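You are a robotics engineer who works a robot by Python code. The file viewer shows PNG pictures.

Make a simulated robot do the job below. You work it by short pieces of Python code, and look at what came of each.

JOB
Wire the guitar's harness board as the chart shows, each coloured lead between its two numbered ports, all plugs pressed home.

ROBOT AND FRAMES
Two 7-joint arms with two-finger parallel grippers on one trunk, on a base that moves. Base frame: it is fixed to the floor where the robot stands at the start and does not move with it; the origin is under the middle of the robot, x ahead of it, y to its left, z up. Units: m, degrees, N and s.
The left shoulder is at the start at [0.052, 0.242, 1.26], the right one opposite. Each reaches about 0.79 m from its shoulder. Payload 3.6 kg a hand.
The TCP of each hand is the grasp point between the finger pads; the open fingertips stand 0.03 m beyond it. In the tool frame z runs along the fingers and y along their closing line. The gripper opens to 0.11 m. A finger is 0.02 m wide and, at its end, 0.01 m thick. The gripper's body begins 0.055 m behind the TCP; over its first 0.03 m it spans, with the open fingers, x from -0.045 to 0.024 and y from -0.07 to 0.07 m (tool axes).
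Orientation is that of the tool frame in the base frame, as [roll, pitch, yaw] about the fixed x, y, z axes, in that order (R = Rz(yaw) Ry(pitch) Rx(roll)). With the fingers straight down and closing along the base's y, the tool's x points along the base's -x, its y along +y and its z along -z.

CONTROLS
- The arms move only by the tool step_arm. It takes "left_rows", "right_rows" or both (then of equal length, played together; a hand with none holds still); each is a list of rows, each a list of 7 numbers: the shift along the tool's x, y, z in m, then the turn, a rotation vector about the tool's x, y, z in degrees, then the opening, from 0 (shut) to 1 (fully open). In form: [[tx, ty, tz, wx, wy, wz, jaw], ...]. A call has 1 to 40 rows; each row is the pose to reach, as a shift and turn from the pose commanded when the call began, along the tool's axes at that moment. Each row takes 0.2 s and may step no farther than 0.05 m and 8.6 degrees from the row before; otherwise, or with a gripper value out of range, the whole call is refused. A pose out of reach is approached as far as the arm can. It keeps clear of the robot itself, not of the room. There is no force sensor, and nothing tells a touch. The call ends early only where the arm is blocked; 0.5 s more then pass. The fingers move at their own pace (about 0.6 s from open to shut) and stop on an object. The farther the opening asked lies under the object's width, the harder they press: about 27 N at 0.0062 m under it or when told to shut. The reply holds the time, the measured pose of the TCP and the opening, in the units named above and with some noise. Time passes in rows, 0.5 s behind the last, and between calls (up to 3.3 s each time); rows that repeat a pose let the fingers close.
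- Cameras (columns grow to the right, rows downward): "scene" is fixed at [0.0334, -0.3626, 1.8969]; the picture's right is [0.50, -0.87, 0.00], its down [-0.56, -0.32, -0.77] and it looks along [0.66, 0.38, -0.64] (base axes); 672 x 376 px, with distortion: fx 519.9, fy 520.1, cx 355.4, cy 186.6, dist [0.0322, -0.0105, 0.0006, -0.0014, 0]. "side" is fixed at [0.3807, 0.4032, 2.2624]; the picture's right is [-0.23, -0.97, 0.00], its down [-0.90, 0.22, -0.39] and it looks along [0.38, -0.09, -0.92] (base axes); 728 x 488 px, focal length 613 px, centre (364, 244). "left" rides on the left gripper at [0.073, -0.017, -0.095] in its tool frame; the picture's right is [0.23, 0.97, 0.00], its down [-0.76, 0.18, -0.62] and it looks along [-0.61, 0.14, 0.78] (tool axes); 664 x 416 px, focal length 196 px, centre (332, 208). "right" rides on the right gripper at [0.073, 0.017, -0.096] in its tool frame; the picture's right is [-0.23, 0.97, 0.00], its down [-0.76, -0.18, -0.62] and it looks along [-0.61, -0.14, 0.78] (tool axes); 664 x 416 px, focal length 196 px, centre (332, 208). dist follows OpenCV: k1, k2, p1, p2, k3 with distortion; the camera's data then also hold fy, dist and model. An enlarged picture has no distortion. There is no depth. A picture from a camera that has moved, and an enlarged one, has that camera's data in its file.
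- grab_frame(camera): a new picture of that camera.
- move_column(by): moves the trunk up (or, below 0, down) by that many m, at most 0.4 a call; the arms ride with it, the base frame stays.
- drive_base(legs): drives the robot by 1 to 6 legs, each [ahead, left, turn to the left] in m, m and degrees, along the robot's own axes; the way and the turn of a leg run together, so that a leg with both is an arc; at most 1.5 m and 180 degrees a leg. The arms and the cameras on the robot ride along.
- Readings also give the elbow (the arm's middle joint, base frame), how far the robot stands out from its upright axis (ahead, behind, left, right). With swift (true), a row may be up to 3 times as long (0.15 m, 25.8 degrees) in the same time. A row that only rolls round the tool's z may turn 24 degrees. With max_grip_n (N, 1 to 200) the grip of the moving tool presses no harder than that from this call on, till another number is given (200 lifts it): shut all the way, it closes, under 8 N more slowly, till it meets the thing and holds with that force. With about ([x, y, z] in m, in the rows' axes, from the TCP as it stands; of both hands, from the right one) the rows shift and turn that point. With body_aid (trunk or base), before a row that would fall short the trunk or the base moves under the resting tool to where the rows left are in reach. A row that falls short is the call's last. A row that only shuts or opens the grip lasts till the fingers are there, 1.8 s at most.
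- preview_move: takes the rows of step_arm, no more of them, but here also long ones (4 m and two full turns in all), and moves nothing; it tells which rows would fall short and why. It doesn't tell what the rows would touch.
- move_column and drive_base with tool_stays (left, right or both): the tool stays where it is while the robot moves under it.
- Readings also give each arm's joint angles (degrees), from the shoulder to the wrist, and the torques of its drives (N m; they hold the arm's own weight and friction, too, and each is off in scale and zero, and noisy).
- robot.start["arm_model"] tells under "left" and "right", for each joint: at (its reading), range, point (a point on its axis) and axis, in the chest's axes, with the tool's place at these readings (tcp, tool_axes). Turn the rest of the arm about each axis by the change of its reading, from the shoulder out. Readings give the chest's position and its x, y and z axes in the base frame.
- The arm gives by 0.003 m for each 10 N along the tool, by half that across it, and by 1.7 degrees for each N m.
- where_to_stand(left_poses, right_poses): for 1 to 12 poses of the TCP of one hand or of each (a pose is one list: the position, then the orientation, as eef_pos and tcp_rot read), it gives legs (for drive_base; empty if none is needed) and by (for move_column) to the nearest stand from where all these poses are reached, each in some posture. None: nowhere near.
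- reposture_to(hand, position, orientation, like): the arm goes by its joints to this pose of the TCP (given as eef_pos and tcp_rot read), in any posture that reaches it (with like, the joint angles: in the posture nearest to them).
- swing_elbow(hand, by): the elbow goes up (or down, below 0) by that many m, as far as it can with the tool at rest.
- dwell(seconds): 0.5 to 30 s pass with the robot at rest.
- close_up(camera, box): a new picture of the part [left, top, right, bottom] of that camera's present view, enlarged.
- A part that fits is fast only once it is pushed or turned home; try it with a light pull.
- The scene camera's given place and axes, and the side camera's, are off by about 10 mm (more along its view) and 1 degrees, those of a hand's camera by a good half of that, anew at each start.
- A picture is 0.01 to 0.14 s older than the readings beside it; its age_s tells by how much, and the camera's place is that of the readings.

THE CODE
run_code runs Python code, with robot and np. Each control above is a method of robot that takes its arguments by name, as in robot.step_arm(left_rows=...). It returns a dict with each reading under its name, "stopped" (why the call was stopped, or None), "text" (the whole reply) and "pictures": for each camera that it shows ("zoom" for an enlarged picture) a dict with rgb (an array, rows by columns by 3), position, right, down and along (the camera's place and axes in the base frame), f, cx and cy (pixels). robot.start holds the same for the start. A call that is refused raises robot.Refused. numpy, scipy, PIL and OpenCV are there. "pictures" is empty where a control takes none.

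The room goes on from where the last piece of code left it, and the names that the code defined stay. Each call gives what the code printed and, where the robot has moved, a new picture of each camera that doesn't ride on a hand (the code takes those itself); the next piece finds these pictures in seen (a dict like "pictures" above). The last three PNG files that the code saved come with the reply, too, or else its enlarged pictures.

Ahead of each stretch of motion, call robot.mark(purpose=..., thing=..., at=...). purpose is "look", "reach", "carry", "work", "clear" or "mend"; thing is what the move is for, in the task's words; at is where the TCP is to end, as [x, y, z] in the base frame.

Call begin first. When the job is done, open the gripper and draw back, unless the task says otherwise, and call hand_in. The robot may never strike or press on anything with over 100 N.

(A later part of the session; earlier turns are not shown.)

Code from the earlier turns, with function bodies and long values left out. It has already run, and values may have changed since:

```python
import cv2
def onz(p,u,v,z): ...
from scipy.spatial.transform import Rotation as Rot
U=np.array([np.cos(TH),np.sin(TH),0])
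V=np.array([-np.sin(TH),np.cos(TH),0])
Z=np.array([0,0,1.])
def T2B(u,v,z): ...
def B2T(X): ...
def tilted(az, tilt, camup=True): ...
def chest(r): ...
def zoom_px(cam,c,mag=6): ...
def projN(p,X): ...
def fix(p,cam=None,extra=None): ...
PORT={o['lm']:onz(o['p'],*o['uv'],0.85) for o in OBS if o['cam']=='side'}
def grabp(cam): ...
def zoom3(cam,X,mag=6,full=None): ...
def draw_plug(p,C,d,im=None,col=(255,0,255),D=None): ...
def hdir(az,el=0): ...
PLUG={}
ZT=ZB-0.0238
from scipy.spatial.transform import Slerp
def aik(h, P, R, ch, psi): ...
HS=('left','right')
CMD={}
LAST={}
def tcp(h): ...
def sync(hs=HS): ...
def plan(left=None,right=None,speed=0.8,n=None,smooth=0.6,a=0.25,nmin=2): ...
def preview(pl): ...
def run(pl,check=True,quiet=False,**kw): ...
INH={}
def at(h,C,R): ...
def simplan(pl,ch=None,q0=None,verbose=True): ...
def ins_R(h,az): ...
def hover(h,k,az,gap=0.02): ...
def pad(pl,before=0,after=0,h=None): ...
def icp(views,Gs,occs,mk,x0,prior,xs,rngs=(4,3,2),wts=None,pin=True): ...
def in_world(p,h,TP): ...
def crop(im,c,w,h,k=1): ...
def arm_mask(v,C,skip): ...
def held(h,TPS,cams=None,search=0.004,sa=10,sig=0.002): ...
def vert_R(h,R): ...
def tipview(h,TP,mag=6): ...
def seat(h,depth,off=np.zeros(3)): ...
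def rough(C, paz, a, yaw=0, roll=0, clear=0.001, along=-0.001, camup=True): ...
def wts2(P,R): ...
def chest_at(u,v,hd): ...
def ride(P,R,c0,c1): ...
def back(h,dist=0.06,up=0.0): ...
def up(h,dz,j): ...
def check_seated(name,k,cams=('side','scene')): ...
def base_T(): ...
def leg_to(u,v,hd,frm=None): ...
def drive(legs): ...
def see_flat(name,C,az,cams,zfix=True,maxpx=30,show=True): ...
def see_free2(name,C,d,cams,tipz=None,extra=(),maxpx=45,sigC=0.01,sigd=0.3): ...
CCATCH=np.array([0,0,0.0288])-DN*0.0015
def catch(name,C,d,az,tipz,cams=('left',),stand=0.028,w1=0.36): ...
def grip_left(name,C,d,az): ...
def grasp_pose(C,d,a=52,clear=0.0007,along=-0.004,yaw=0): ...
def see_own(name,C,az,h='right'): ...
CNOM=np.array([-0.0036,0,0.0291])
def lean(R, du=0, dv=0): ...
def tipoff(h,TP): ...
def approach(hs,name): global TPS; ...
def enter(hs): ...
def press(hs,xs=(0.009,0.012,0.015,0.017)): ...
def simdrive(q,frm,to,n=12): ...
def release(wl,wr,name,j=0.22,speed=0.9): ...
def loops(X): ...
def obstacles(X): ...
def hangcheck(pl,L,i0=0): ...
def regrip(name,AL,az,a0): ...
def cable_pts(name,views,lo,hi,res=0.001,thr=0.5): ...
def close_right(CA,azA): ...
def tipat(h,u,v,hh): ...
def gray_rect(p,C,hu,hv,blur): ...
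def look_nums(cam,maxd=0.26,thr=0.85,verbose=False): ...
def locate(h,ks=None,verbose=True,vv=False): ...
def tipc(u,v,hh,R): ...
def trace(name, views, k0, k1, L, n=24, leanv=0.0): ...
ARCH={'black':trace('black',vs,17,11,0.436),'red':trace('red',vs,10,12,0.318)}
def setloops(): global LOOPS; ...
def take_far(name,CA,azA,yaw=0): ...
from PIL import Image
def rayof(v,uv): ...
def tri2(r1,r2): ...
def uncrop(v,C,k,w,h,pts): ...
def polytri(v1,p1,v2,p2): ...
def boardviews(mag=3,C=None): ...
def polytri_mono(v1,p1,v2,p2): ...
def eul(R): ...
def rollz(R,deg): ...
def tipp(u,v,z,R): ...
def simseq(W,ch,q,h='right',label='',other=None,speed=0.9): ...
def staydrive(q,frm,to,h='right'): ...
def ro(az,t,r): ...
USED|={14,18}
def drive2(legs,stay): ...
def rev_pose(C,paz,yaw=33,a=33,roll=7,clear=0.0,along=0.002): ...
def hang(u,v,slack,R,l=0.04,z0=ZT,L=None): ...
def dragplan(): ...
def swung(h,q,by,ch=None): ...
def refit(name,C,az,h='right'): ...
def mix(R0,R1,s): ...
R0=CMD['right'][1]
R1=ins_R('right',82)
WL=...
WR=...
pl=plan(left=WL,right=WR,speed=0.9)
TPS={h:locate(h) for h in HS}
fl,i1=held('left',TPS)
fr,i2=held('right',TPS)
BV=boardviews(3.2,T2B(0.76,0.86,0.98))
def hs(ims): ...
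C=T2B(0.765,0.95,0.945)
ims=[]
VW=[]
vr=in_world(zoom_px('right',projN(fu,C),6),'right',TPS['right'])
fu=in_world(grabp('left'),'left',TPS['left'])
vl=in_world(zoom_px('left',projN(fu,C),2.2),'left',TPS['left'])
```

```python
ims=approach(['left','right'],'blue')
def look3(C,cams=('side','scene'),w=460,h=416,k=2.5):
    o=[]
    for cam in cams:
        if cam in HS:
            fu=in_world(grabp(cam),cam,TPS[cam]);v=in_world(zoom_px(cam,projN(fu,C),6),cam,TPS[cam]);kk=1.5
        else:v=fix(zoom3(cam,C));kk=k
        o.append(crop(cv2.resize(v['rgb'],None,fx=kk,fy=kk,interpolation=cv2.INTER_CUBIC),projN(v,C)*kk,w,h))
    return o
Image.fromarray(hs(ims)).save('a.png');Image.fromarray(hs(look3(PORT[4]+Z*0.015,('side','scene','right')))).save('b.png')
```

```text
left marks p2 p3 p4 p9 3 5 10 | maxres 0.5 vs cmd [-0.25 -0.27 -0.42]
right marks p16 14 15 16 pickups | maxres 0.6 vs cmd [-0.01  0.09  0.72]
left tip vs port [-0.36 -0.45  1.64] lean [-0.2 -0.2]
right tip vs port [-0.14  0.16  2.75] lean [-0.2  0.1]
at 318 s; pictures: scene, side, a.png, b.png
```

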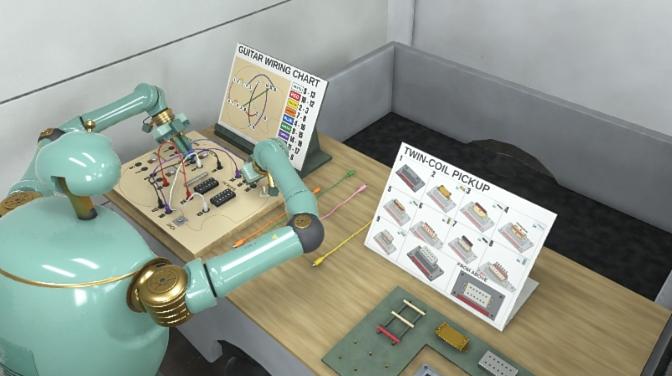

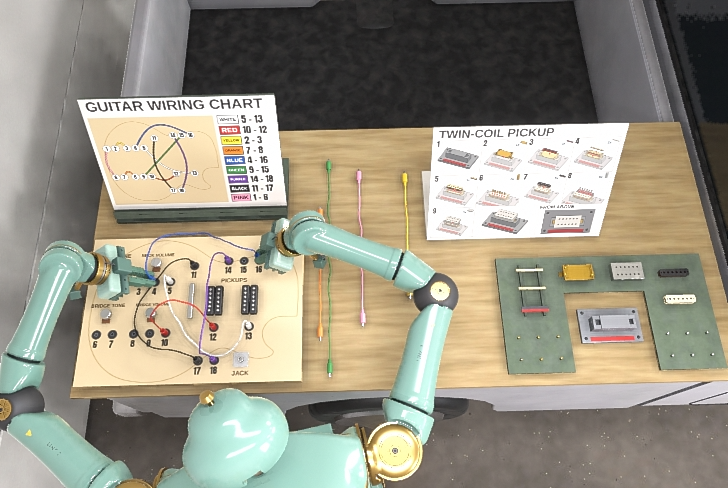

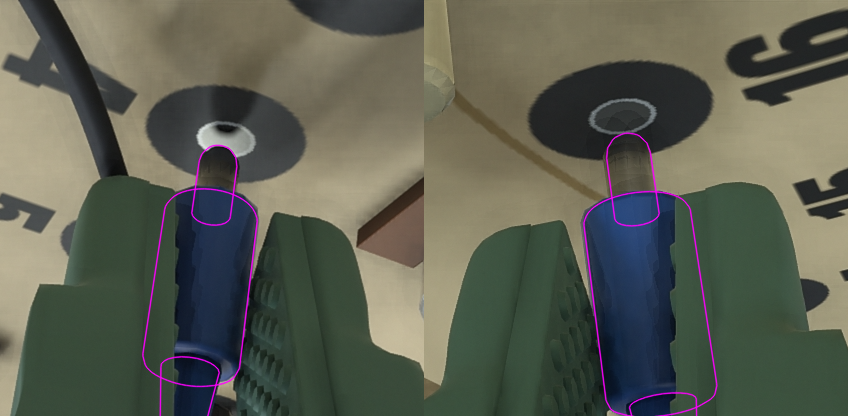

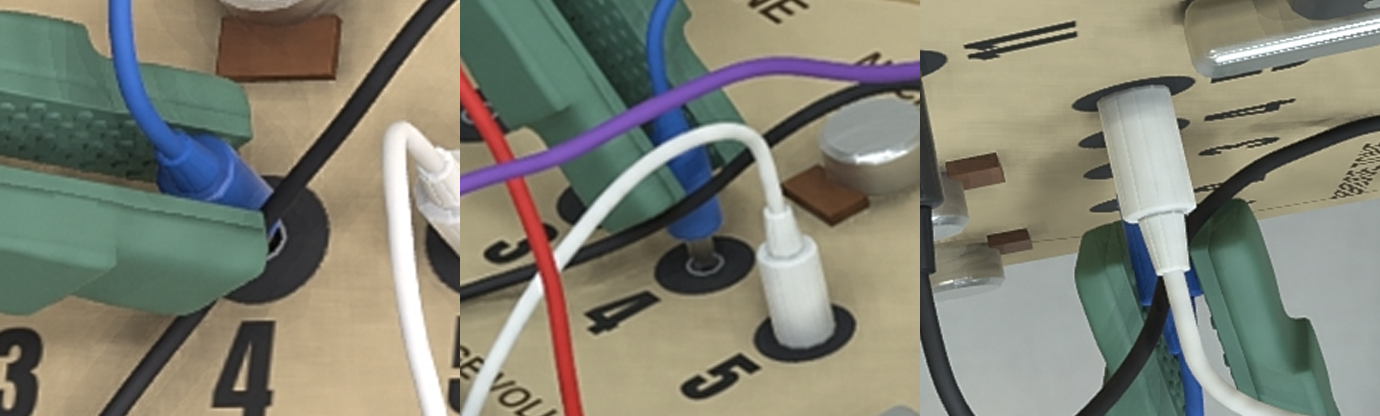

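```python
def seat_all(hs_):
    ims=enter(hs_)
    if all(tipoff(h,TPS[h])[2]<-2.2 for h in hs_):ims+=press(hs_,(0.009,0.012,0.015,0.018))
    return ims
ims=seat_all(['left','right'])
Image.fromarray(hs(ims)).save('a.png');Image.fromarray(hs(look3(PORT[4]+Z*0.012,('side','scene','right')))).save('b.png')
```

```text
left marks p2 p3 p8 p9 3 5 10 | maxres 1.5 vs cmd [-0.64  0.17  2.53]
right marks p16 14 15 16 pickups | maxres 0.4 vs cmd [-0.52  0.37  2.17]
left tip vs port [-0.13  0.15 -3.41] lean [ 0.6 -0. ]
right tip vs port [-0.25  0.44 -3.78] lean [0.4 0.1]
left marks p2 p3 p8 p9 3 10 | maxres 1.2 vs cmd [-0.91  0.35  8.34]
right marks 14 15 16 pickups | maxres 0.6 vs cmd [-0.78  0.1   7.54]
left tip vs port [-0.04  0.03 -9.44] lean [ 1.1 -0.5]
right tip vs port [ -0.21   0.62 -10.16] lean [0.7 0.7]
at 320 s; pictures: scene, side, a.png, b.png
```

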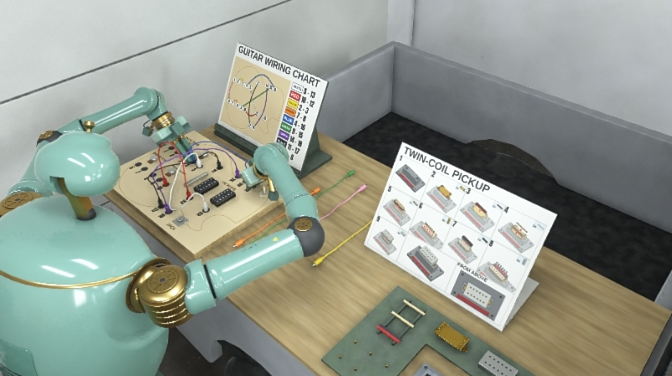

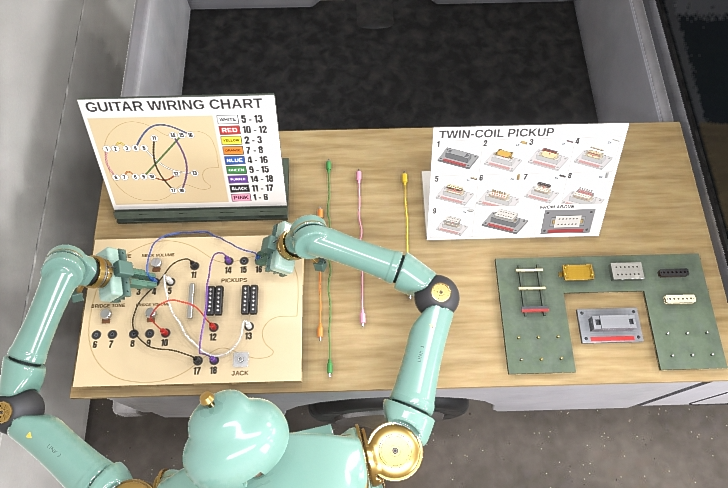

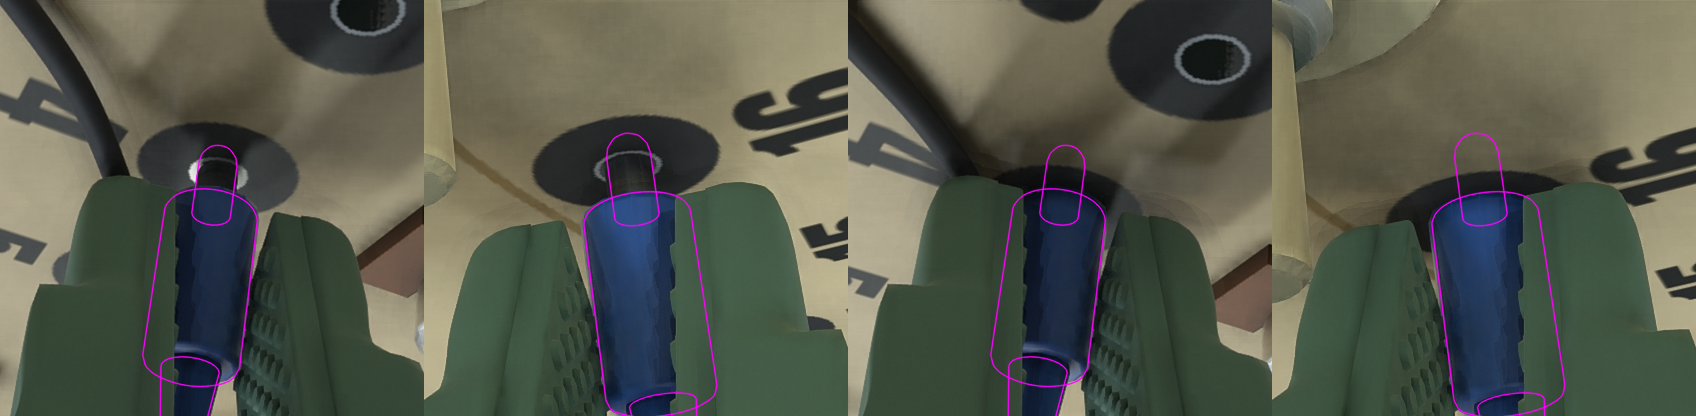

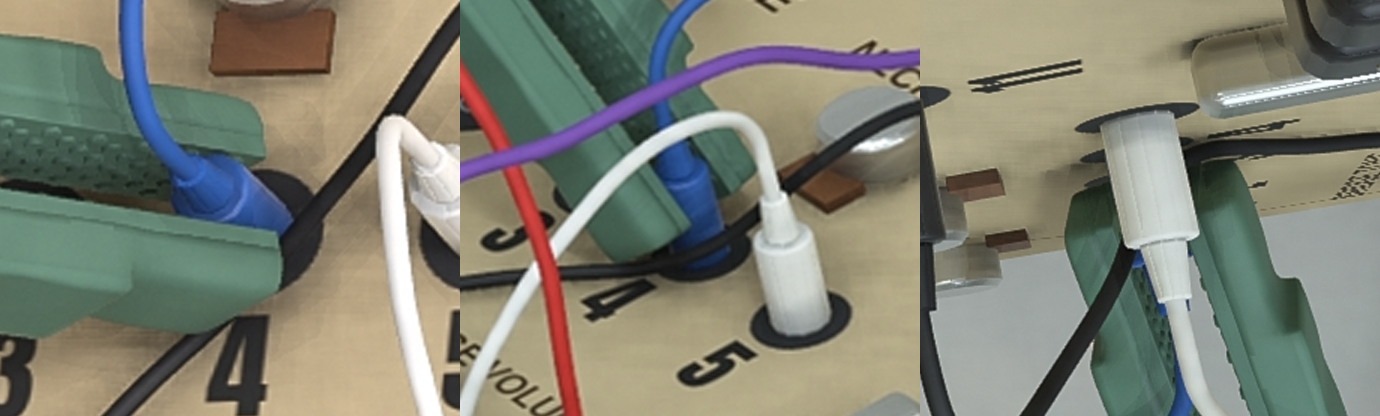

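```python
robot.mark(purpose='work',thing='blue lead: light pull on both plugs',at=list(seat('left',0.008)[0]))
ims=press(['left','right'],(0.012,0.0078))
Image.fromarray(hs(ims)).save('a.png');Image.fromarray(hs(look3(PORT[4]+Z*0.012,('side','scene','right')))).save('b.png')
```

```text
left marks p2 p3 p8 p9 3 10 | maxres 1.0 vs cmd [-0.23 -0.01 -1.65]
right marks 14 15 16 pickups | maxres 0.3 vs cmd [-0.32  0.57 -1.98]
left tip vs port [-0.1   0.12 -9.49] lean [0.1 0.2]
right tip vs port [-0.27  0.25 -9.93] lean [ 0.1 -0.4]
at 321 s; pictures: scene, side, a.png, b.png
```

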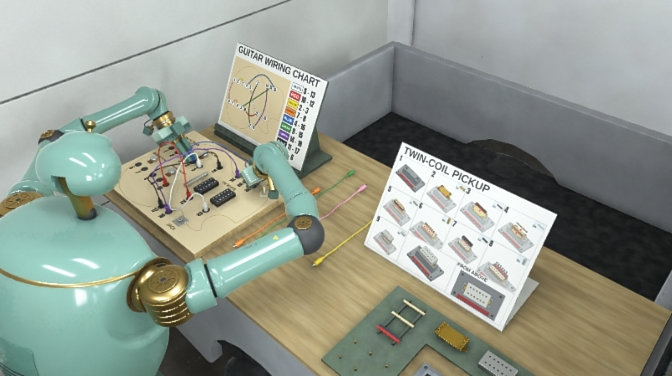

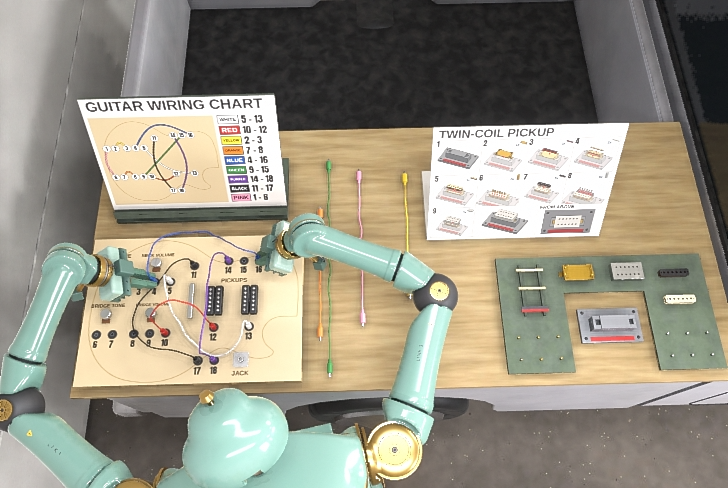

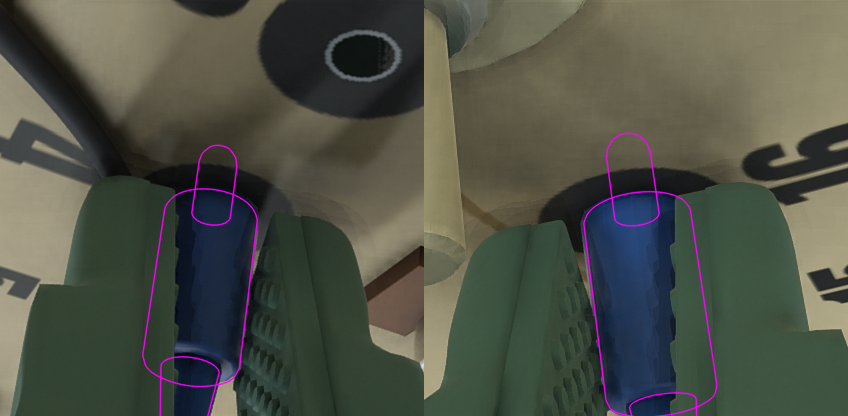

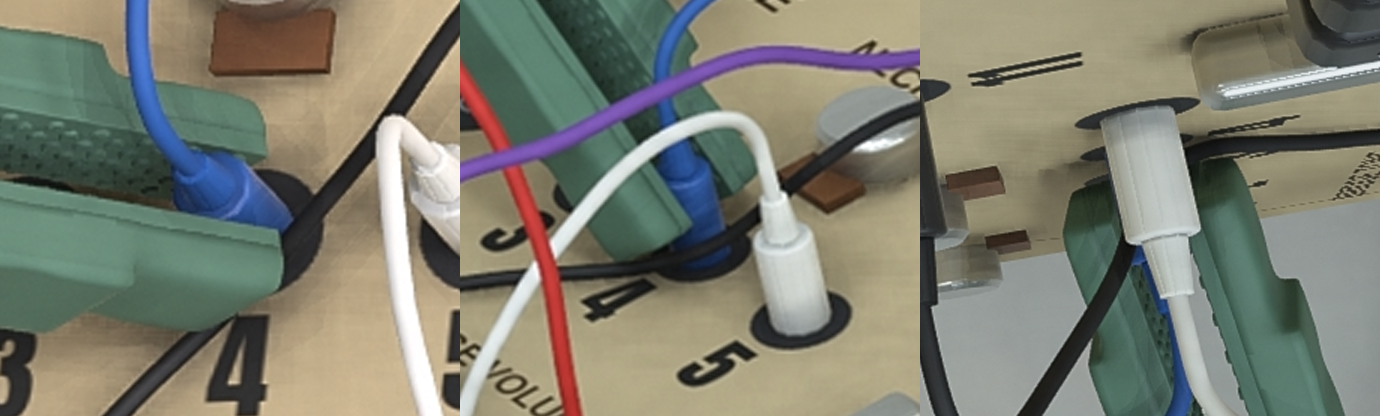

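```python
def best_cfg(h,P,R,ch,minel=1.0):
    o=[]
    for ps in range(60,161,10):
        for q,m,el in aik(h,P,R,ch,ps):
            if abs(q[1])<90 and q[5]<0 and el[2]>minel:o.append((m,ps,q,el))
    if not o:return None
    m,ps,q,el=max(o,key=lambda x:x[0]);return '%s m%d el%s'%(np.round(q).astype(int),m,np.round(B2T(el),2))
def pose_for(h,C,az):
    R=tilted(az,38,False);return C-R@(CNOM if h=='right' else CCATCH),R
for S in[(0.19,0.74,12),(0.18,0.77,10),(0.17,0.80,5)]:
    ch=chest_at(*S);print('==',S)
    for nm,h,(P,R) in[('catch .60,.56 az-85','left',pose_for('left',T2B(0.61,0.56,ZT+.021),-85)),('R3 az0','right',pose_for('right',PORT[3]+Z*.011,0)),('R8 az25','right',pose_for('right',PORT[8]+Z*.011,25)),('R6 az25','right',pose_for('right',PORT[6]+Z*.011,25)),
        ('L2 -80','left',pose_for('left',PORT[2]+Z*.011,-80)),('L1 -85','left',pose_for('left',PORT[1]+Z*.011,-85)),('L7 -85','left',pose_for('left',PORT[7]+Z*.011,-85)),('L9 -75','left',pose_for('left',PORT[9]+Z*.011,-75)),('green','right',grasp_pose(PLUG['green','far'][:3],U))]:
        print('  ',nm,best_cfg(h,P,R,ch))
BV=boardviews(3.2,T2B(0.76,0.86,0.98));ARCH['blue']=trace('blue',BV,4,16,0.455);setloops()
Image.fromarray(hs([BV[0]['rgb'][50:],BV[1]['rgb']])).save('b.png')
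```

```text
== (0.19, 0.74, 12)
   catch .60,.56 az-85 [118 -10 -92  94 109 -56  24] m12 el[0.58 0.98 1.09]
   R3 az0 [ 118  -13  -93   71  100 -113  133] m9 el[0.64 0.69 1.09]
   R8 az25 [ 120   -7  -90  102   99 -110  133] m15 el[0.65 0.66 1.1 ]
   R6 az25 [ 119  -22  -90   79   96 -104  122] m1 el[0.61 0.73 1.09]
   L2 -80 [  98   40  -64   77  142 -103  -23] m21 el[0.48 1.23 1.01]
   L1 -85 [ 100   40  -65   68  149 -112  -30] m15 el[0.48 1.23 1.01]
   L7 -85 [101  61 -72 107 147 -93 -24] m16 el[0.39 1.29 1.02]
   L9 -75 [101  54 -73 119 130 -80  -2] m25 el[0.42 1.28 1.02]
   green [ 106   42  -90   64   68  -56 -116] m55 el[0.66 0.4  1.03]
== (0.18, 0.77, 10)
   catch .60,.56 az-85 [118 -14 -92  88 110 -56  23] m9 el[0.57 0.98 1.09]
   R3 az0 [ 118  -10  -93   75  100 -111  132] m12 el[0.63 0.69 1.09]
   R8 az25 [ 120   -4  -90  106   98 -108  131] m19 el[0.64 0.66 1.1 ]
   R6 az25 [ 119  -18  -90   84   96 -104  122] m4 el[0.61 0.73 1.09]
   L2 -80 [  98   40  -64   79  140 -101  -20] m24 el[0.49 1.25 1.  ]
   L1 -85 [  99   40  -65   71  147 -109  -27] m17 el[0.49 1.25 1.01]
   L7 -85 [101  60 -72 109 145 -90 -20] m19 el[0.4  1.31 1.02]
   L9 -75 [102  52 -73 119 127 -78   3] m24 el[0.44 1.29 1.02]
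   green [ 106   38  -90   56   72  -52 -125] m46 el[0.64 0.43 1.03]
== (0.17, 0.8, 5)
   catch .60,.56 az-85 [118 -12 -93  86 109 -56  25] m10 el[0.58 0.98 1.09]
   R3 az0 [ 118  -12  -93   74   97 -108  126] m10 el[0.61 0.69 1.09]
   R8 az25 [ 120   -4  -90  106   96 -104  125] m19 el[0.62 0.65 1.1 ]
   R6 az25 [ 119  -19  -90   85   94 -101  118] m4 el[0.59 0.72 1.09]
   L2 -80 [ 96  45 -62  85 138 -99 -17] m26 el[0.5  1.28 1.  ]
   L1 -85 [  97   46  -63   78  145 -106  -24] m19 el[0.5  1.28 1.  ]
   L7 -85 [ 99  64 -71 114 142 -87 -17] m22 el[0.42 1.33 1.02]
   L9 -75 [101  55 -72 123 124 -77   8] m21 el[0.46 1.31 1.02]
   green [ 110   26 -101   37   89  -42 -142] m30 el[0.63 0.49 1.04]
blue cost 365 [[0.785, 0.948, 0.949], [0.836, 0.947, 0.947], [0.887, 0.917, 0.911], [0.908, 0.87, 0.885], [0.891, 0.823, 0.902], [0.855, 0.781, 0.95], [0.826, 0.738, 0.98], [0.82, 0.705, 0.947]]
at 321 s; pictures: b.png
```

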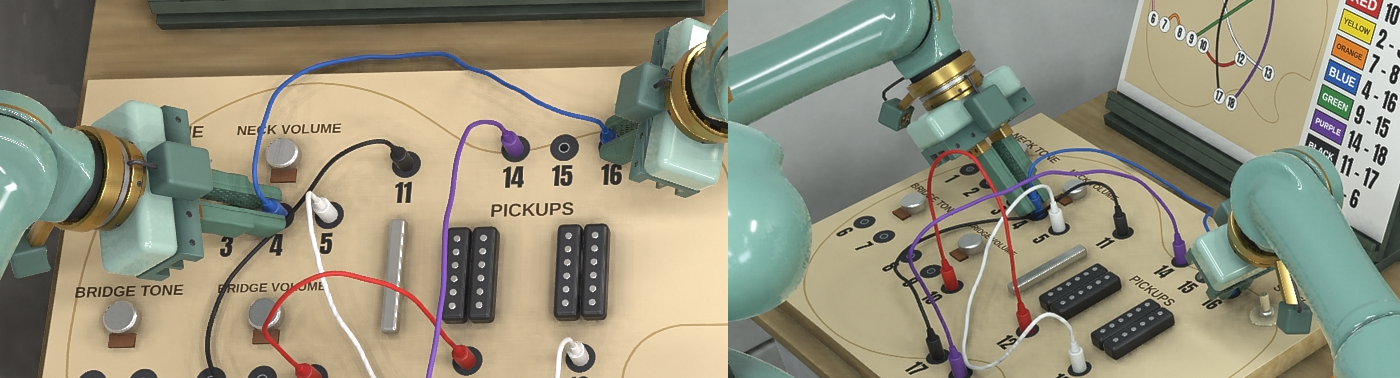

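```python
ARCH['blue']=np.array([[0.775,0.945,0.95],[0.80,0.945,0.97],[0.84,0.935,0.955],[0.875,0.91,0.93],[0.89,0.87,0.91],[0.885,0.82,0.915],[0.865,0.78,0.935],[0.845,0.74,0.96],[0.825,0.71,0.96]]).repeat(2,0);setloops()
USED|={4,16}
CY=PLUG['yellow','far'][:3].copy();azY=PLUG['yellow','far'][3];print(B2T(CY),np.degrees(azY),np.linalg.norm(CY-PLUG['yellow','near'][:3]),B2T(PLUG['yellow','near'][:3]))
Pg,Rg=grasp_pose(CY,hdir(azY),yaw=-15)
wr=[(*back('right',0.03,0.004),0.2),(T2B(0.84,0.62,1.02),tilted(75,35,False),0.22),(T2B(0.93,0.48,1.02),tilted(-5,35),0.27),(Pg+Z*0.03,Rg,0.3,1.3)]
wl=[(*back('left',0.03,0.004),0.2),(T2B(0.755,1.01,1.06),tilted(-72,40,False),0.25),(T2B(0.66,0.92,1.15),tilted(-62,48,False),0.36)]
pl=plan(left=wl,right=wr,speed=0.9);q,b=simplan(pl);print(preview(pl))
```

```text
[1.0405 0.3475 0.8842] -0.8401276075482805 0.2984713810295413 [0.742  0.3518 0.8841]
rows 31 {'l arm-board': (0.097, 'upper', 0), 'l-loops': (-0.009, 'finger', 8), 'r arm-table': (0.09, 'upper', 30), 'r-chart': (0.097, 'finger', 0), 'r-poster': (0.001, 'body', 29), 'r-tray': (0.086, 'upper', 30), 'r-loops': (0.014, 'finger', 2)}
   left [128  60 -69 102 156 -95   9] err 0.0002 margin (5, 5) elbow [0.4  1.17 1.11]
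   right [102  50 -78  79  64 -80 -96] err 0.0002 margin (28, 5) elbow [0.64 0.24 1.02]
   plug distance [0.25 0.25 0.26 0.27 0.29 0.32 0.34 0.36 0.37 0.39 0.4  0.42 0.43 0.44
 0.46 0.47 0.48 0.49 0.5  0.51 0.52 0.53 0.56 0.59 0.63 0.65 0.67 0.69
 0.7  0.7  0.7 ]
every row is in reach
at 321 s; pictures: scene, side
```

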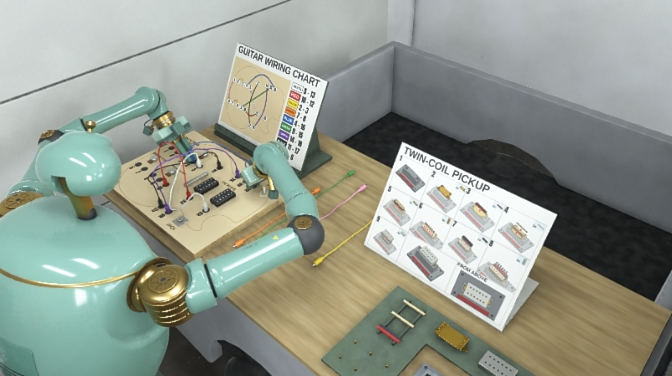

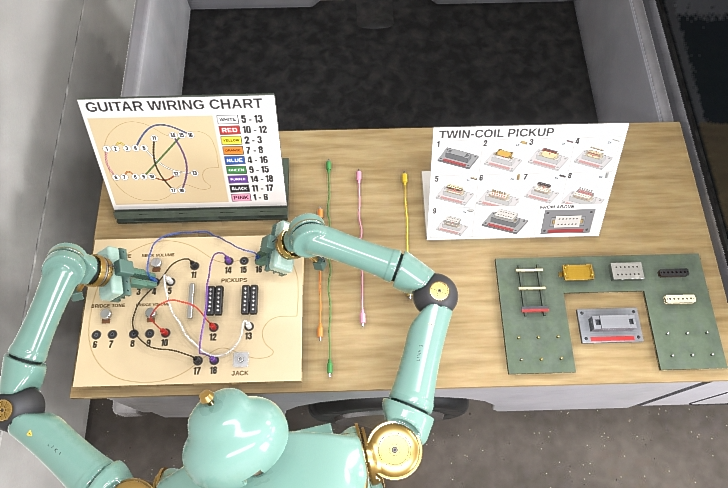

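```python
YAWY=-27
Pg,Rg=grasp_pose(CY,hdir(azY),yaw=YAWY)
wr=[(*back('right',0.03,0.004),0.2),(T2B(0.84,0.62,1.02),tilted(75,35,False),0.22),(T2B(0.95,0.48,1.0),tilted(-25,38),0.27),(Pg+Z*0.026+V*0.004,Rg,0.3,1.3)]
pl=plan(left=wl,right=wr,speed=0.95);q,b=simplan(pl)
def bodycorners(P,R):return np.array([B2T(P+R@[x,y,z]) for x in(-.024,0,.024) for y in(-.07,.07) for z in np.linspace(-.055,-.105,6)])
print('corner to poster',min(obstacles(bodycorners(P,R))['poster'].min() for P,R,j in pl['right']+[(Pg,Rg,0)]))
if b['r-poster'][0]>0.01:
    r=release(wl,wr,'blue',j=0.19,speed=0.95)
    CA,azA,im=see_own('yellow',CY,azY)
    ims=check_seated('blue',4)+check_seated('blue',16)
    Image.fromarray(hs(ims)).save('a.png');Image.fromarray(hs([im,grabp('right')['rgb']])).save('c.png')
    BV=boardviews(3.2,T2B(0.72,0.9,0.96));Image.fromarray(hs([BV[0]['rgb'][50:],BV[1]['rgb']])).save('b.png')
```

```text
rows 26 {'l arm-board': (0.097, 'upper', 0), 'l-loops': (-0.008, 'finger', 6), 'r-chart': (0.097, 'finger', 0), 'r-poster': (0.022, 'body', 25), 'r-loops': (0.014, 'finger', 1)}
   left [128  60 -69 102 156 -95   9] err 0.0002 margin (5, 5) elbow [0.4  1.17 1.11]
   right [110  45 -91  75  67 -88 -78] err 0.0001 margin (28, 5) elbow [0.65 0.26 1.04]
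   plug distance [0.25 0.25 0.26 0.28 0.31 0.34 0.36 0.38 0.4  0.42 0.43 0.45 0.47 0.48
 0.5  0.51 0.52 0.54 0.56 0.6  0.63 0.66 0.68 0.69 0.7  0.7 ]
corner to poster 0.01694942966039252
left [0.6598 0.918  1.1483] (np.float64(-61.6), np.float64(47.9)) w 0.0389 dev [-0.2 -2.  -1.7] mm 0.32 deg q [129  60 -70 102 156 -95  10] el [0.4  1.17 1.11]
right [1.0233 0.3596 0.9328] (np.float64(-27.8), np.float64(52.2)) w 0.0326 dev [1.6 0.2 2.6] mm 0.28 deg q [111  45 -92  75  67 -88 -78] el [0.65 0.26 1.05]
yellow lying [1.043  0.347  0.8841] shift [ 2.5 -0.5  0. ] az -0.8 grow 0.05 [102] 0.15
blue 4 proud mm -0.14 lean [0.7 0.3] [63, 69] 0.31
blue 16 proud mm 0.11 lean [ 0.3 -1. ] [68, 74] 0.26
at 327 s; pictures: scene, side, a.png, c.png, b.png
```

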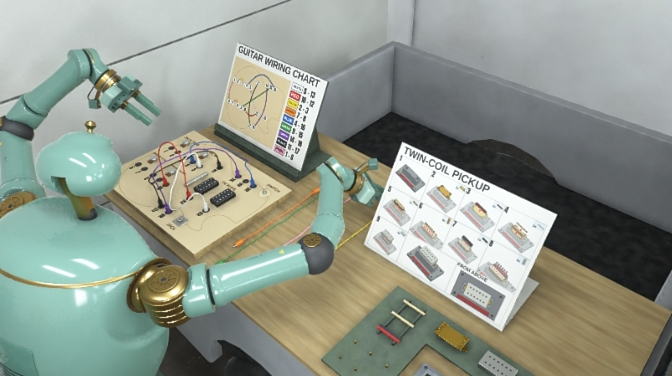

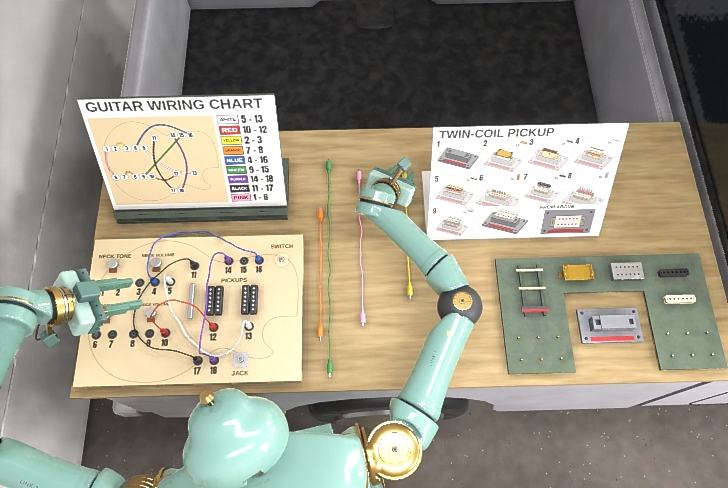

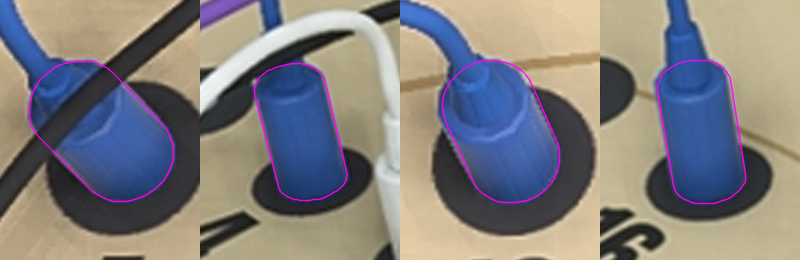

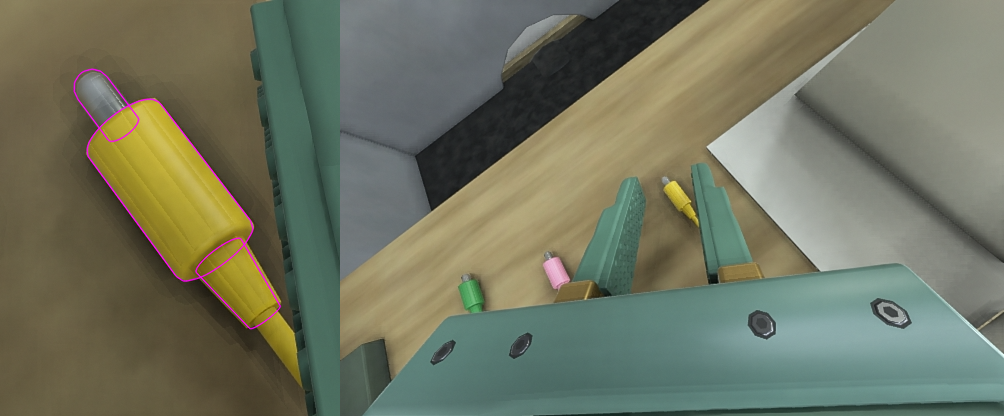

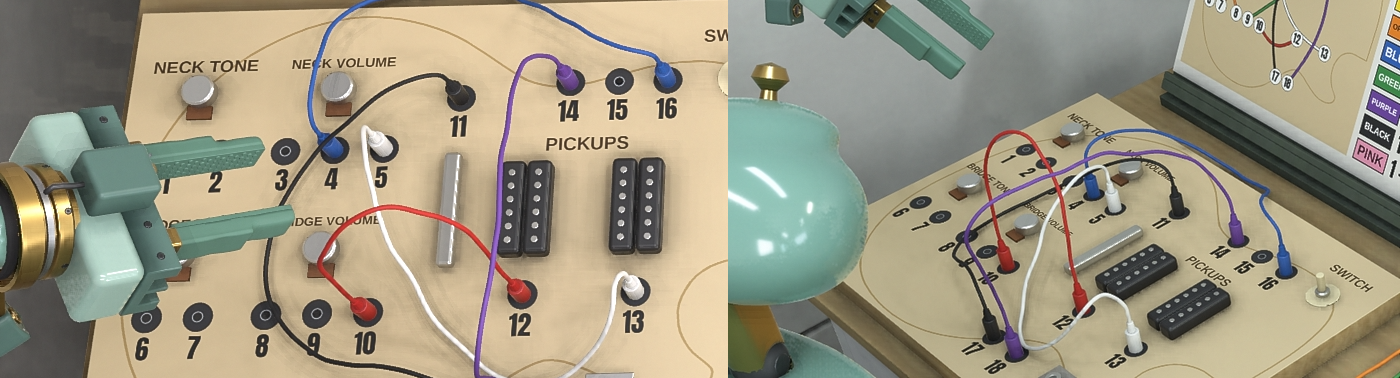

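```python
robot.mark(purpose='reach',thing='yellow lead',at=list(Pg))
r=take_far('yellow',CA,azA,yaw=YAWY)
TPS={h:tcp(h) for h in HS};fr,i2=held('right',TPS,cams=['right'])
Image.fromarray(hs([i2[0],grabp('right')['rgb']])).save('a.png')
ARCH['black']=trace('black',BV,11,17,0.436);setloops()
```

```text
right [1.022  0.3561 0.9038] (np.float64(-27.9), np.float64(52.2)) w 0.0104 dev [-2.1  1.3 -0. ] mm 0.22 deg q [108  45 -92  74  64 -85 -77] el [0.65 0.26 1.03]
right held: own view [4.23 0.92] 34.3 all [4.23 0.92] 34.3 c [-0.5  0.1 32.1] ['right'] [65] rms 0.83 sd [0.11 0.47] 1.2
black cost 318 [[0.809, 0.872, 0.949], [0.782, 0.927, 0.941], [0.731, 0.968, 0.915], [0.676, 0.982, 0.908], [0.638, 0.971, 0.933], [0.617, 0.936, 0.965], [0.602, 0.881, 0.966], [0.587, 0.832, 0.936]]
at 329 s; pictures: scene, side, a.png
```

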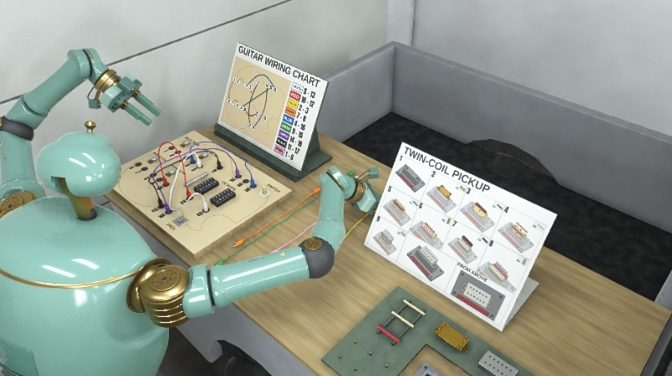

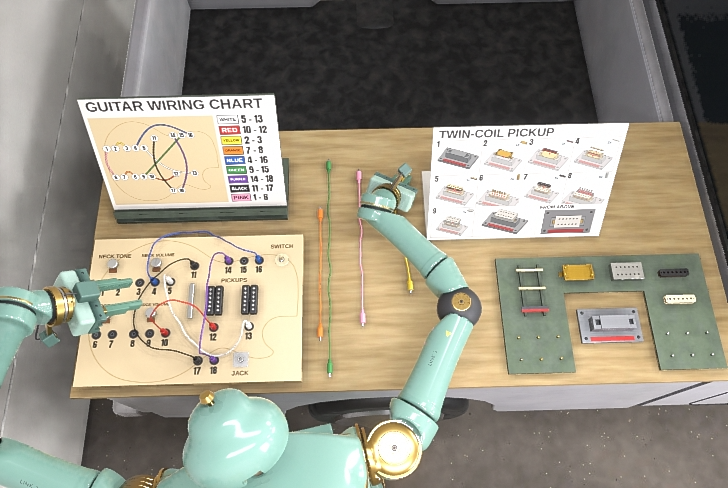

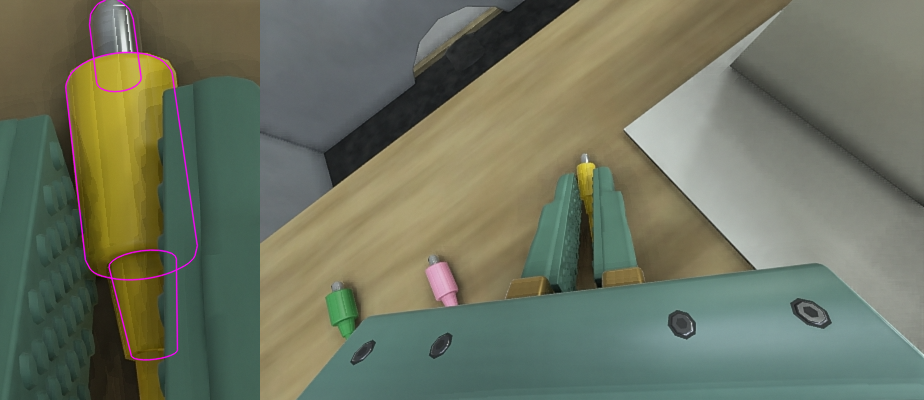

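```python
INH['right']=fr;sync();LY=0.2985-0.042
def liftplan(WR,WL,lspeed=0.7,rspeed=0.9):
    pr=plan(right=WR,speed=rspeed);n=len(pr['right']);pl=plan(left=WL,speed=lspeed);m=len(pl['left'])
    if m>n:pl=plan(left=WL,n=n);m=n
    pr['left']=pad(pl['left'],before=n-m,h='left');return pr
WR=[at('right',T2B(1.025,0.385,0.95),tilted(-24,54)),at('right',T2B(0.95,0.43,1.06),tilted(-5,64)),at('right',T2B(0.80,0.47,1.155),tilted(35,76)),(*hang(0.60,0.46,0.007,tilted(72,84),L=LY),0.,1.1)]
WL=[(T2B(0.60,0.76,1.15),tilted(-72,42,False),0.4),(T2B(0.60,0.575,1.015),tilted(-78,38,False),0.4)]
pl=liftplan(WR,WL);q,b=simplan(pl);hangcheck(pl,0.29)
B0=PLUG['yellow','near'][:3];print(np.round([np.linalg.norm(P+R@INH['right'][0]-B0) for P,R,j in pl['right']],2))
print('corner to poster',min(obstacles(bodycorners(P,R))['poster'].min() for P,R,j in pl['right']));print(preview(pl))
```

```text
rows 21 {'l-loops': (0.031, 'finger', 10), 'r arm-table': (0.079, 'wrist', 0), 'r-poster': (0.026, 'body', 0), 'r-tray': (0.088, 'upper', 18), 'arms': (0.096, 'box', 'finger', 20)}
   right [ 169  100  -99  140  149  -52 -171] err 0.0071 margin (1, 1) elbow [0.43 0.1  1.01]
   left [128  12 -83 114 119 -65  35] err 0.0002 margin (8, 5) elbow [0.56 0.98 1.14]
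   plug distance [0.71 0.7  0.69 0.66 0.63 0.59 0.56 0.52 0.48 0.44 0.39 0.35 0.31 0.27
 0.24 0.21 0.19 0.18 0.18 0.19 0.19]
lead to right arm [1.   1.   1.   1.   1.   1.   1.   0.4  0.37 0.34 0.35 0.31 0.26 0.27
 0.27 0.27 0.22 0.22 0.22 0.22 0.22]
[0.3  0.3  0.3  0.29 0.28 0.28 0.28 0.28 0.28 0.28 0.28 0.29 0.3  0.3
 0.31 0.32 0.33 0.34 0.34 0.35 0.35]
corner to poster 0.019125885475383752
every row is in reach
at 329 s; pictures: scene, side
```

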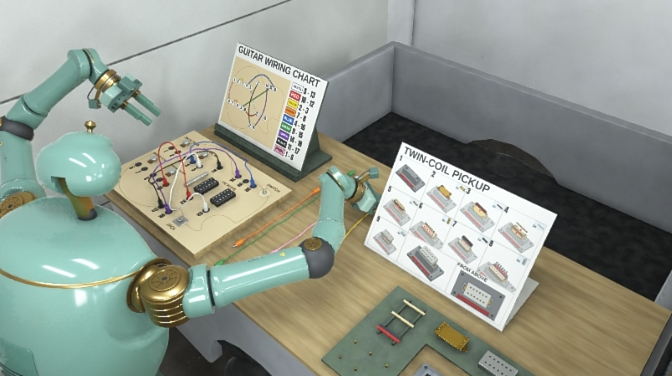

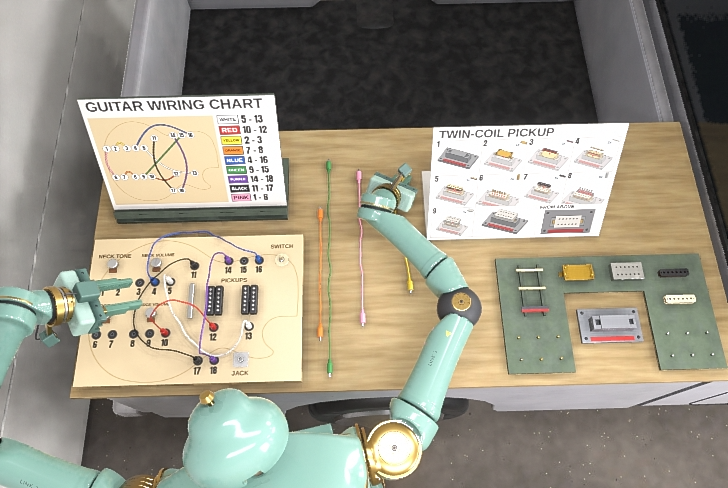

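```python
ch=chest(LAST)
def margin_cfg(h,P,R,ch,minel=1.02):
    o=[(m,ps,q,el) for ps in range(70,161,10) for q,m,el in aik(h,P,R,ch,ps) if abs(q[1])<85 and q[5]<0 and el[2]>minel]
    return max(o,key=lambda x:x[0]) if o else (-9,0,np.zeros(7),np.zeros(3))
res=[]
for uv in[(0.61,0.46),(0.64,0.46)]:
  for az in(0,20,40,60,80):
    for t in(35,50,65,80):
        for ro_ in(0,-40,40):
            P,R=hang(*uv,0.007,rollz(tilted(az,t),ro_),L=LY);m,ps,q,el=margin_cfg('right',P,R,ch);res.append((m,uv,az,t,ro_,np.round(q).astype(int),np.round(B2T(el),2)))
for uv in[(0.61,0.46),(0.64,0.46)]:
    for x in sorted([x for x in res if x[1]==uv],key=lambda x:-x[0])[:8]:print(round(x[0]),*x[1:])
```

```text
10 (0.61, 0.46) 20 50 0 [ 146   62  -60  134  147 -127  -69] [0.55 0.18 1.15]
10 (0.61, 0.46) 40 50 -40 [ 159   69  -75  134  144  -99 -142] [0.51 0.15 1.14]
10 (0.61, 0.46) 20 50 40 [ 158   69  -75  134  143 -117  -40] [0.51 0.15 1.14]
9 (0.61, 0.46) 0 50 -40 [ 161   53  -77  134  153 -138  -79] [0.54 0.21 1.21]
9 (0.61, 0.46) 20 50 -40 [ 138   55  -49  135  154 -139  -94] [0.58 0.2  1.15]
8 (0.61, 0.46) 20 35 -40 [ 162   56  -83  125  156 -121 -114] [0.53 0.19 1.2 ]
7 (0.61, 0.46) 0 50 0 [ 156   56  -72  133  157 -145  -37] [0.54 0.2  1.19]
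7 (0.61, 0.46) 40 35 40 [ 153   65  -75  121  157 -118  -63] [0.53 0.17 1.15]
14 (0.64, 0.46) 40 50 0 [ 156   71  -79  128  139  -97 -112] [0.51 0.15 1.13]
13 (0.64, 0.46) 20 50 0 [ 142   62  -61  131  141 -124  -74] [0.55 0.18 1.14]
13 (0.64, 0.46) 40 50 -40 [ 151   68  -72  131  140 -100 -145] [0.52 0.16 1.14]
13 (0.64, 0.46) 20 50 40 [ 150   68  -71  131  138 -116  -44] [0.52 0.16 1.14]
12 (0.64, 0.46) 0 50 0 [ 158   57  -79  130  146 -136  -49] [0.54 0.19 1.19]
12 (0.64, 0.46) 0 50 -40 [ 149   52  -70  131  152 -146  -76] [0.57 0.22 1.18]
12 (0.64, 0.46) 0 50 40 [ 150   60  -70  132  151 -144   -5] [0.55 0.18 1.16]
12 (0.64, 0.46) 20 50 -40 [ 136   56  -53  132  145 -133 -103] [0.58 0.2  1.14]
at 329 s; pictures: none, as the robot has not moved
```

```python
WR=[at('right',T2B(1.025,0.385,0.95),tilted(-24,54)),at('right',T2B(0.96,0.43,1.06),tilted(-10,56)),at('right',T2B(0.82,0.475,1.145),tilted(12,54)),(*hang(0.615,0.468,0.008,tilted(32,50),l=0.027,L=LY),0.,1.5)]
pl=liftplan(WR,WL);q,b=simplan(pl);hangcheck(pl,0.29)
print(np.round([np.linalg.norm(P+R@INH['right'][0]-B0) for P,R,j in pl['right']],2))
print('corner to poster',min(obstacles(bodycorners(P,R))['poster'].min() for P,R,j in pl['right']));print(preview(pl))
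if b['arms'][0]>0.04 and q['right_joint angles'][3]<140:
    robot.mark(purpose='carry',thing='yellow lead: bring its hanging plug to the left hand',at=list(WR[-1][0]))
    r=run(pl)
    C=T2B(0.64,0.45,ZT+0.02);pz=zoom3('left',C,3);Image.fromarray(pz['rgb']).save('a.png')
```

```text
rows 18 {'l-loops': (0.031, 'finger', 7), 'r arm-table': (0.079, 'wrist', 0), 'r-poster': (0.026, 'body', 0), 'arms': (0.092, 'box', 'finger', 17)}
   right [ 149   66  -68  132  140 -108  -92] err 0.0002 margin (12, 4) elbow [0.53 0.16 1.14]
   left [128  12 -83 114 119 -65  35] err 0.0002 margin (8, 5) elbow [0.56 0.98 1.14]
   plug distance [0.71 0.7  0.68 0.64 0.6  0.55 0.5  0.45 0.4  0.35 0.3  0.26 0.23 0.2
 0.18 0.18 0.18 0.18]
lead to right arm [1.   1.   1.   1.   1.   1.   0.46 0.37 0.34 0.32 0.32 0.31 0.29 0.28
 0.26 0.25 0.24 0.24]
[0.3  0.3  0.29 0.29 0.28 0.28 0.29 0.28 0.28 0.29 0.29 0.29 0.3  0.3
 0.3  0.31 0.31 0.31]
corner to poster 0.01925061697685196
every row is in reach
right [0.6476 0.4841 1.1692] (np.float64(32.3), np.float64(49.9)) w 0.0103 dev [ 1.6 -3.4 -0.6] mm 0.28 deg q [ 148   67  -67  132  140 -108  -93] el [0.53 0.16 1.14]
left [0.5969 0.5764 1.0186] (np.float64(-78.3), np.float64(38.0)) w 0.0439 dev [-3.1  1.4  3.6] mm 0.16 deg q [129  13 -84 115 120 -64  35] el [0.56 0.98 1.15]
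at 333 s; pictures: scene, side, a.png
```

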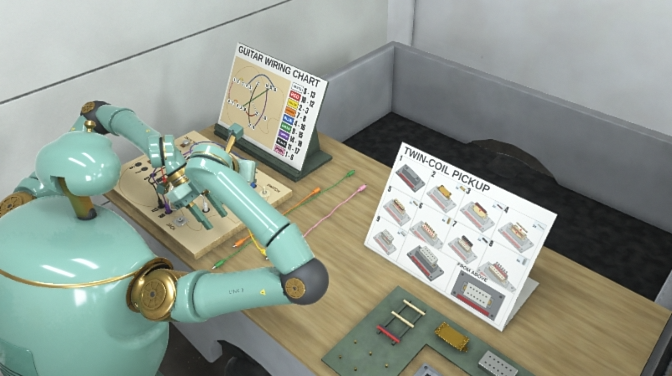

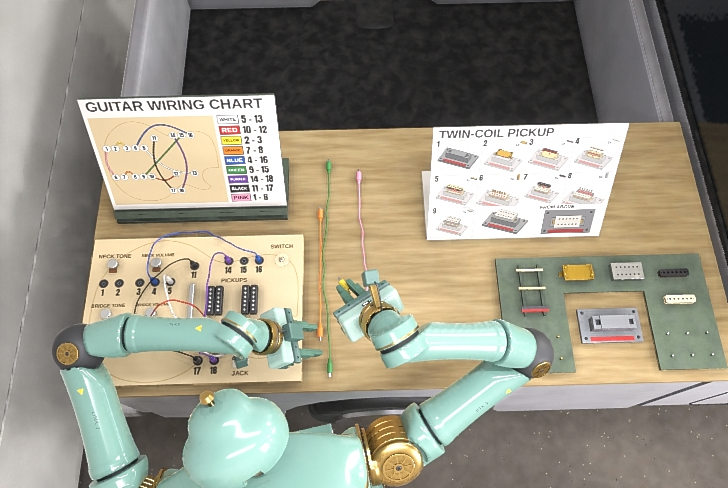

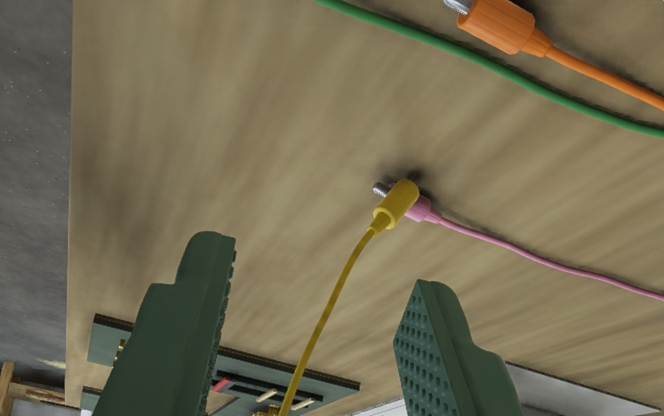

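```python
C=T2B(0.675,0.465,ZT+0.015);pz=zoom3('left',C,6);ps=zoom3('scene',C,6);pd=zoom3('side',C,6)
Image.fromarray(cv2.resize(pz['rgb'],None,fx=1.6,fy=1.6,interpolation=cv2.INTER_CUBIC)).save('a.png');Image.fromarray(hs([ps['rgb'],pd['rgb']])).save('b.png')
print(projN(fix(pz),PLUG['pink','near'][:3])*1.6,B2T(PLUG['pink','near'][:3]))
Image.fromarray(grabp('right')['rgb']).save('c.png')
```

```text
[550.74   293.2096] [0.6784 0.4636 0.8841]
at 333 s; pictures: a.png, b.png, c.png
```

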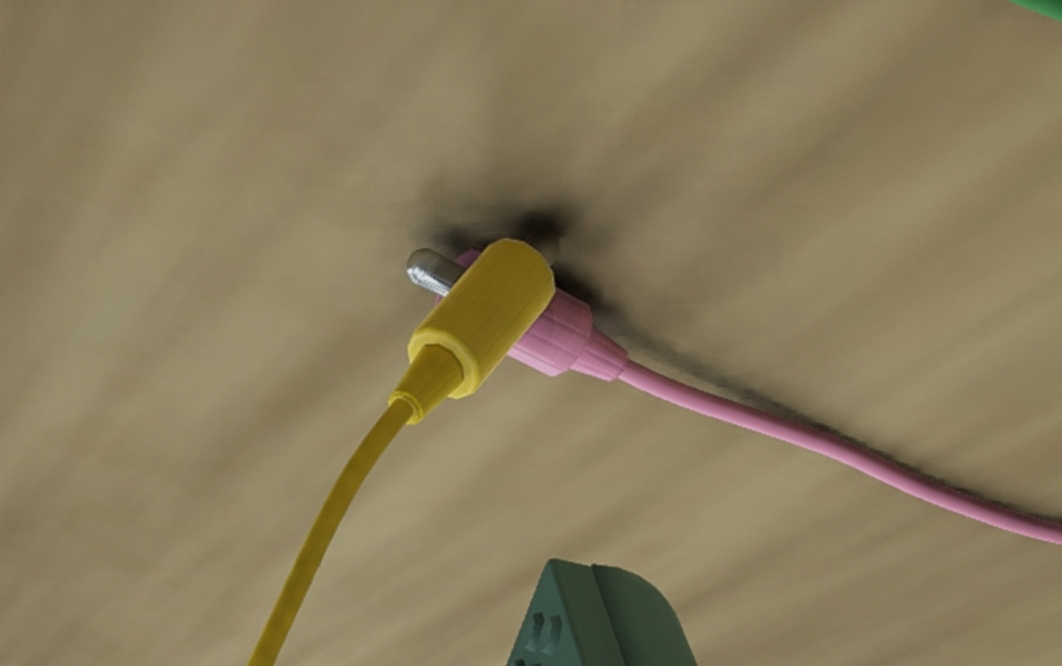

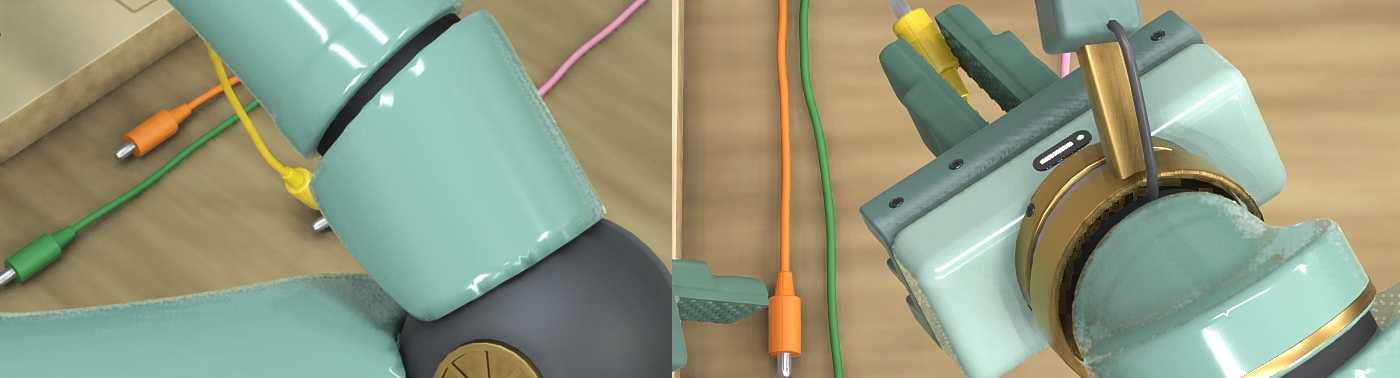

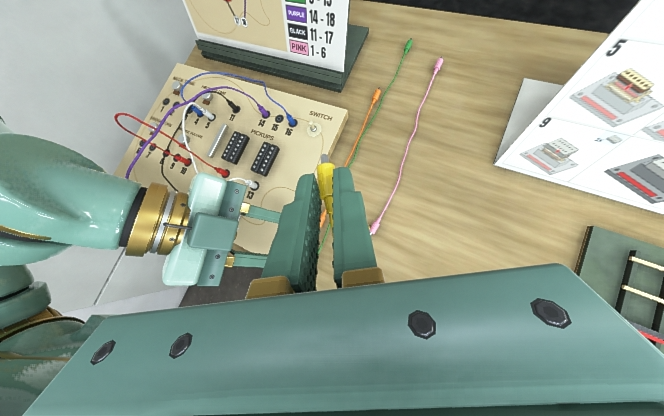

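```python
v=fix(pz);tip=onz(v,538/1.6,228/1.6,ZT);print(B2T(tip))
d0=-Z+U*0.6-V*0.1;d0/=np.linalg.norm(d0)
CB,dB,ims=see_free2('yellow',tip-d0*.02,d0,['left'],tipz=ZT,maxpx=20)
vs=fix(ps);print('scene relief',projN(vs,CB-dB*0.021),'vs (285,177)')
Image.fromarray(hs(ims+[draw_plug(vs,CB,dB)])).save('a.png')
A=CMD['right'][0]+CMD['right'][1]@INH['right'][0];print('A',B2T(A),'A relief',B2T(A-CMD['right'][1]@INH['right'][1]*0.021))
```

```text
[0.6722 0.4685 0.8781]
yellow free [0.6645 0.4687 0.8968] lean u,v [29.1  0.2] grow 0.09 [73] 0.31
   refined [0.6644 0.4687 0.8969] lean [29.   2.1] [85] 0.39 sd [0.1 0.4 0.3] [0.4 1.2]
scene relief [288.9341 176.2293] vs (285,177)
A [0.6667 0.5003 1.1487] A relief [0.649  0.4892 1.1508]
at 333 s; pictures: a.png
```

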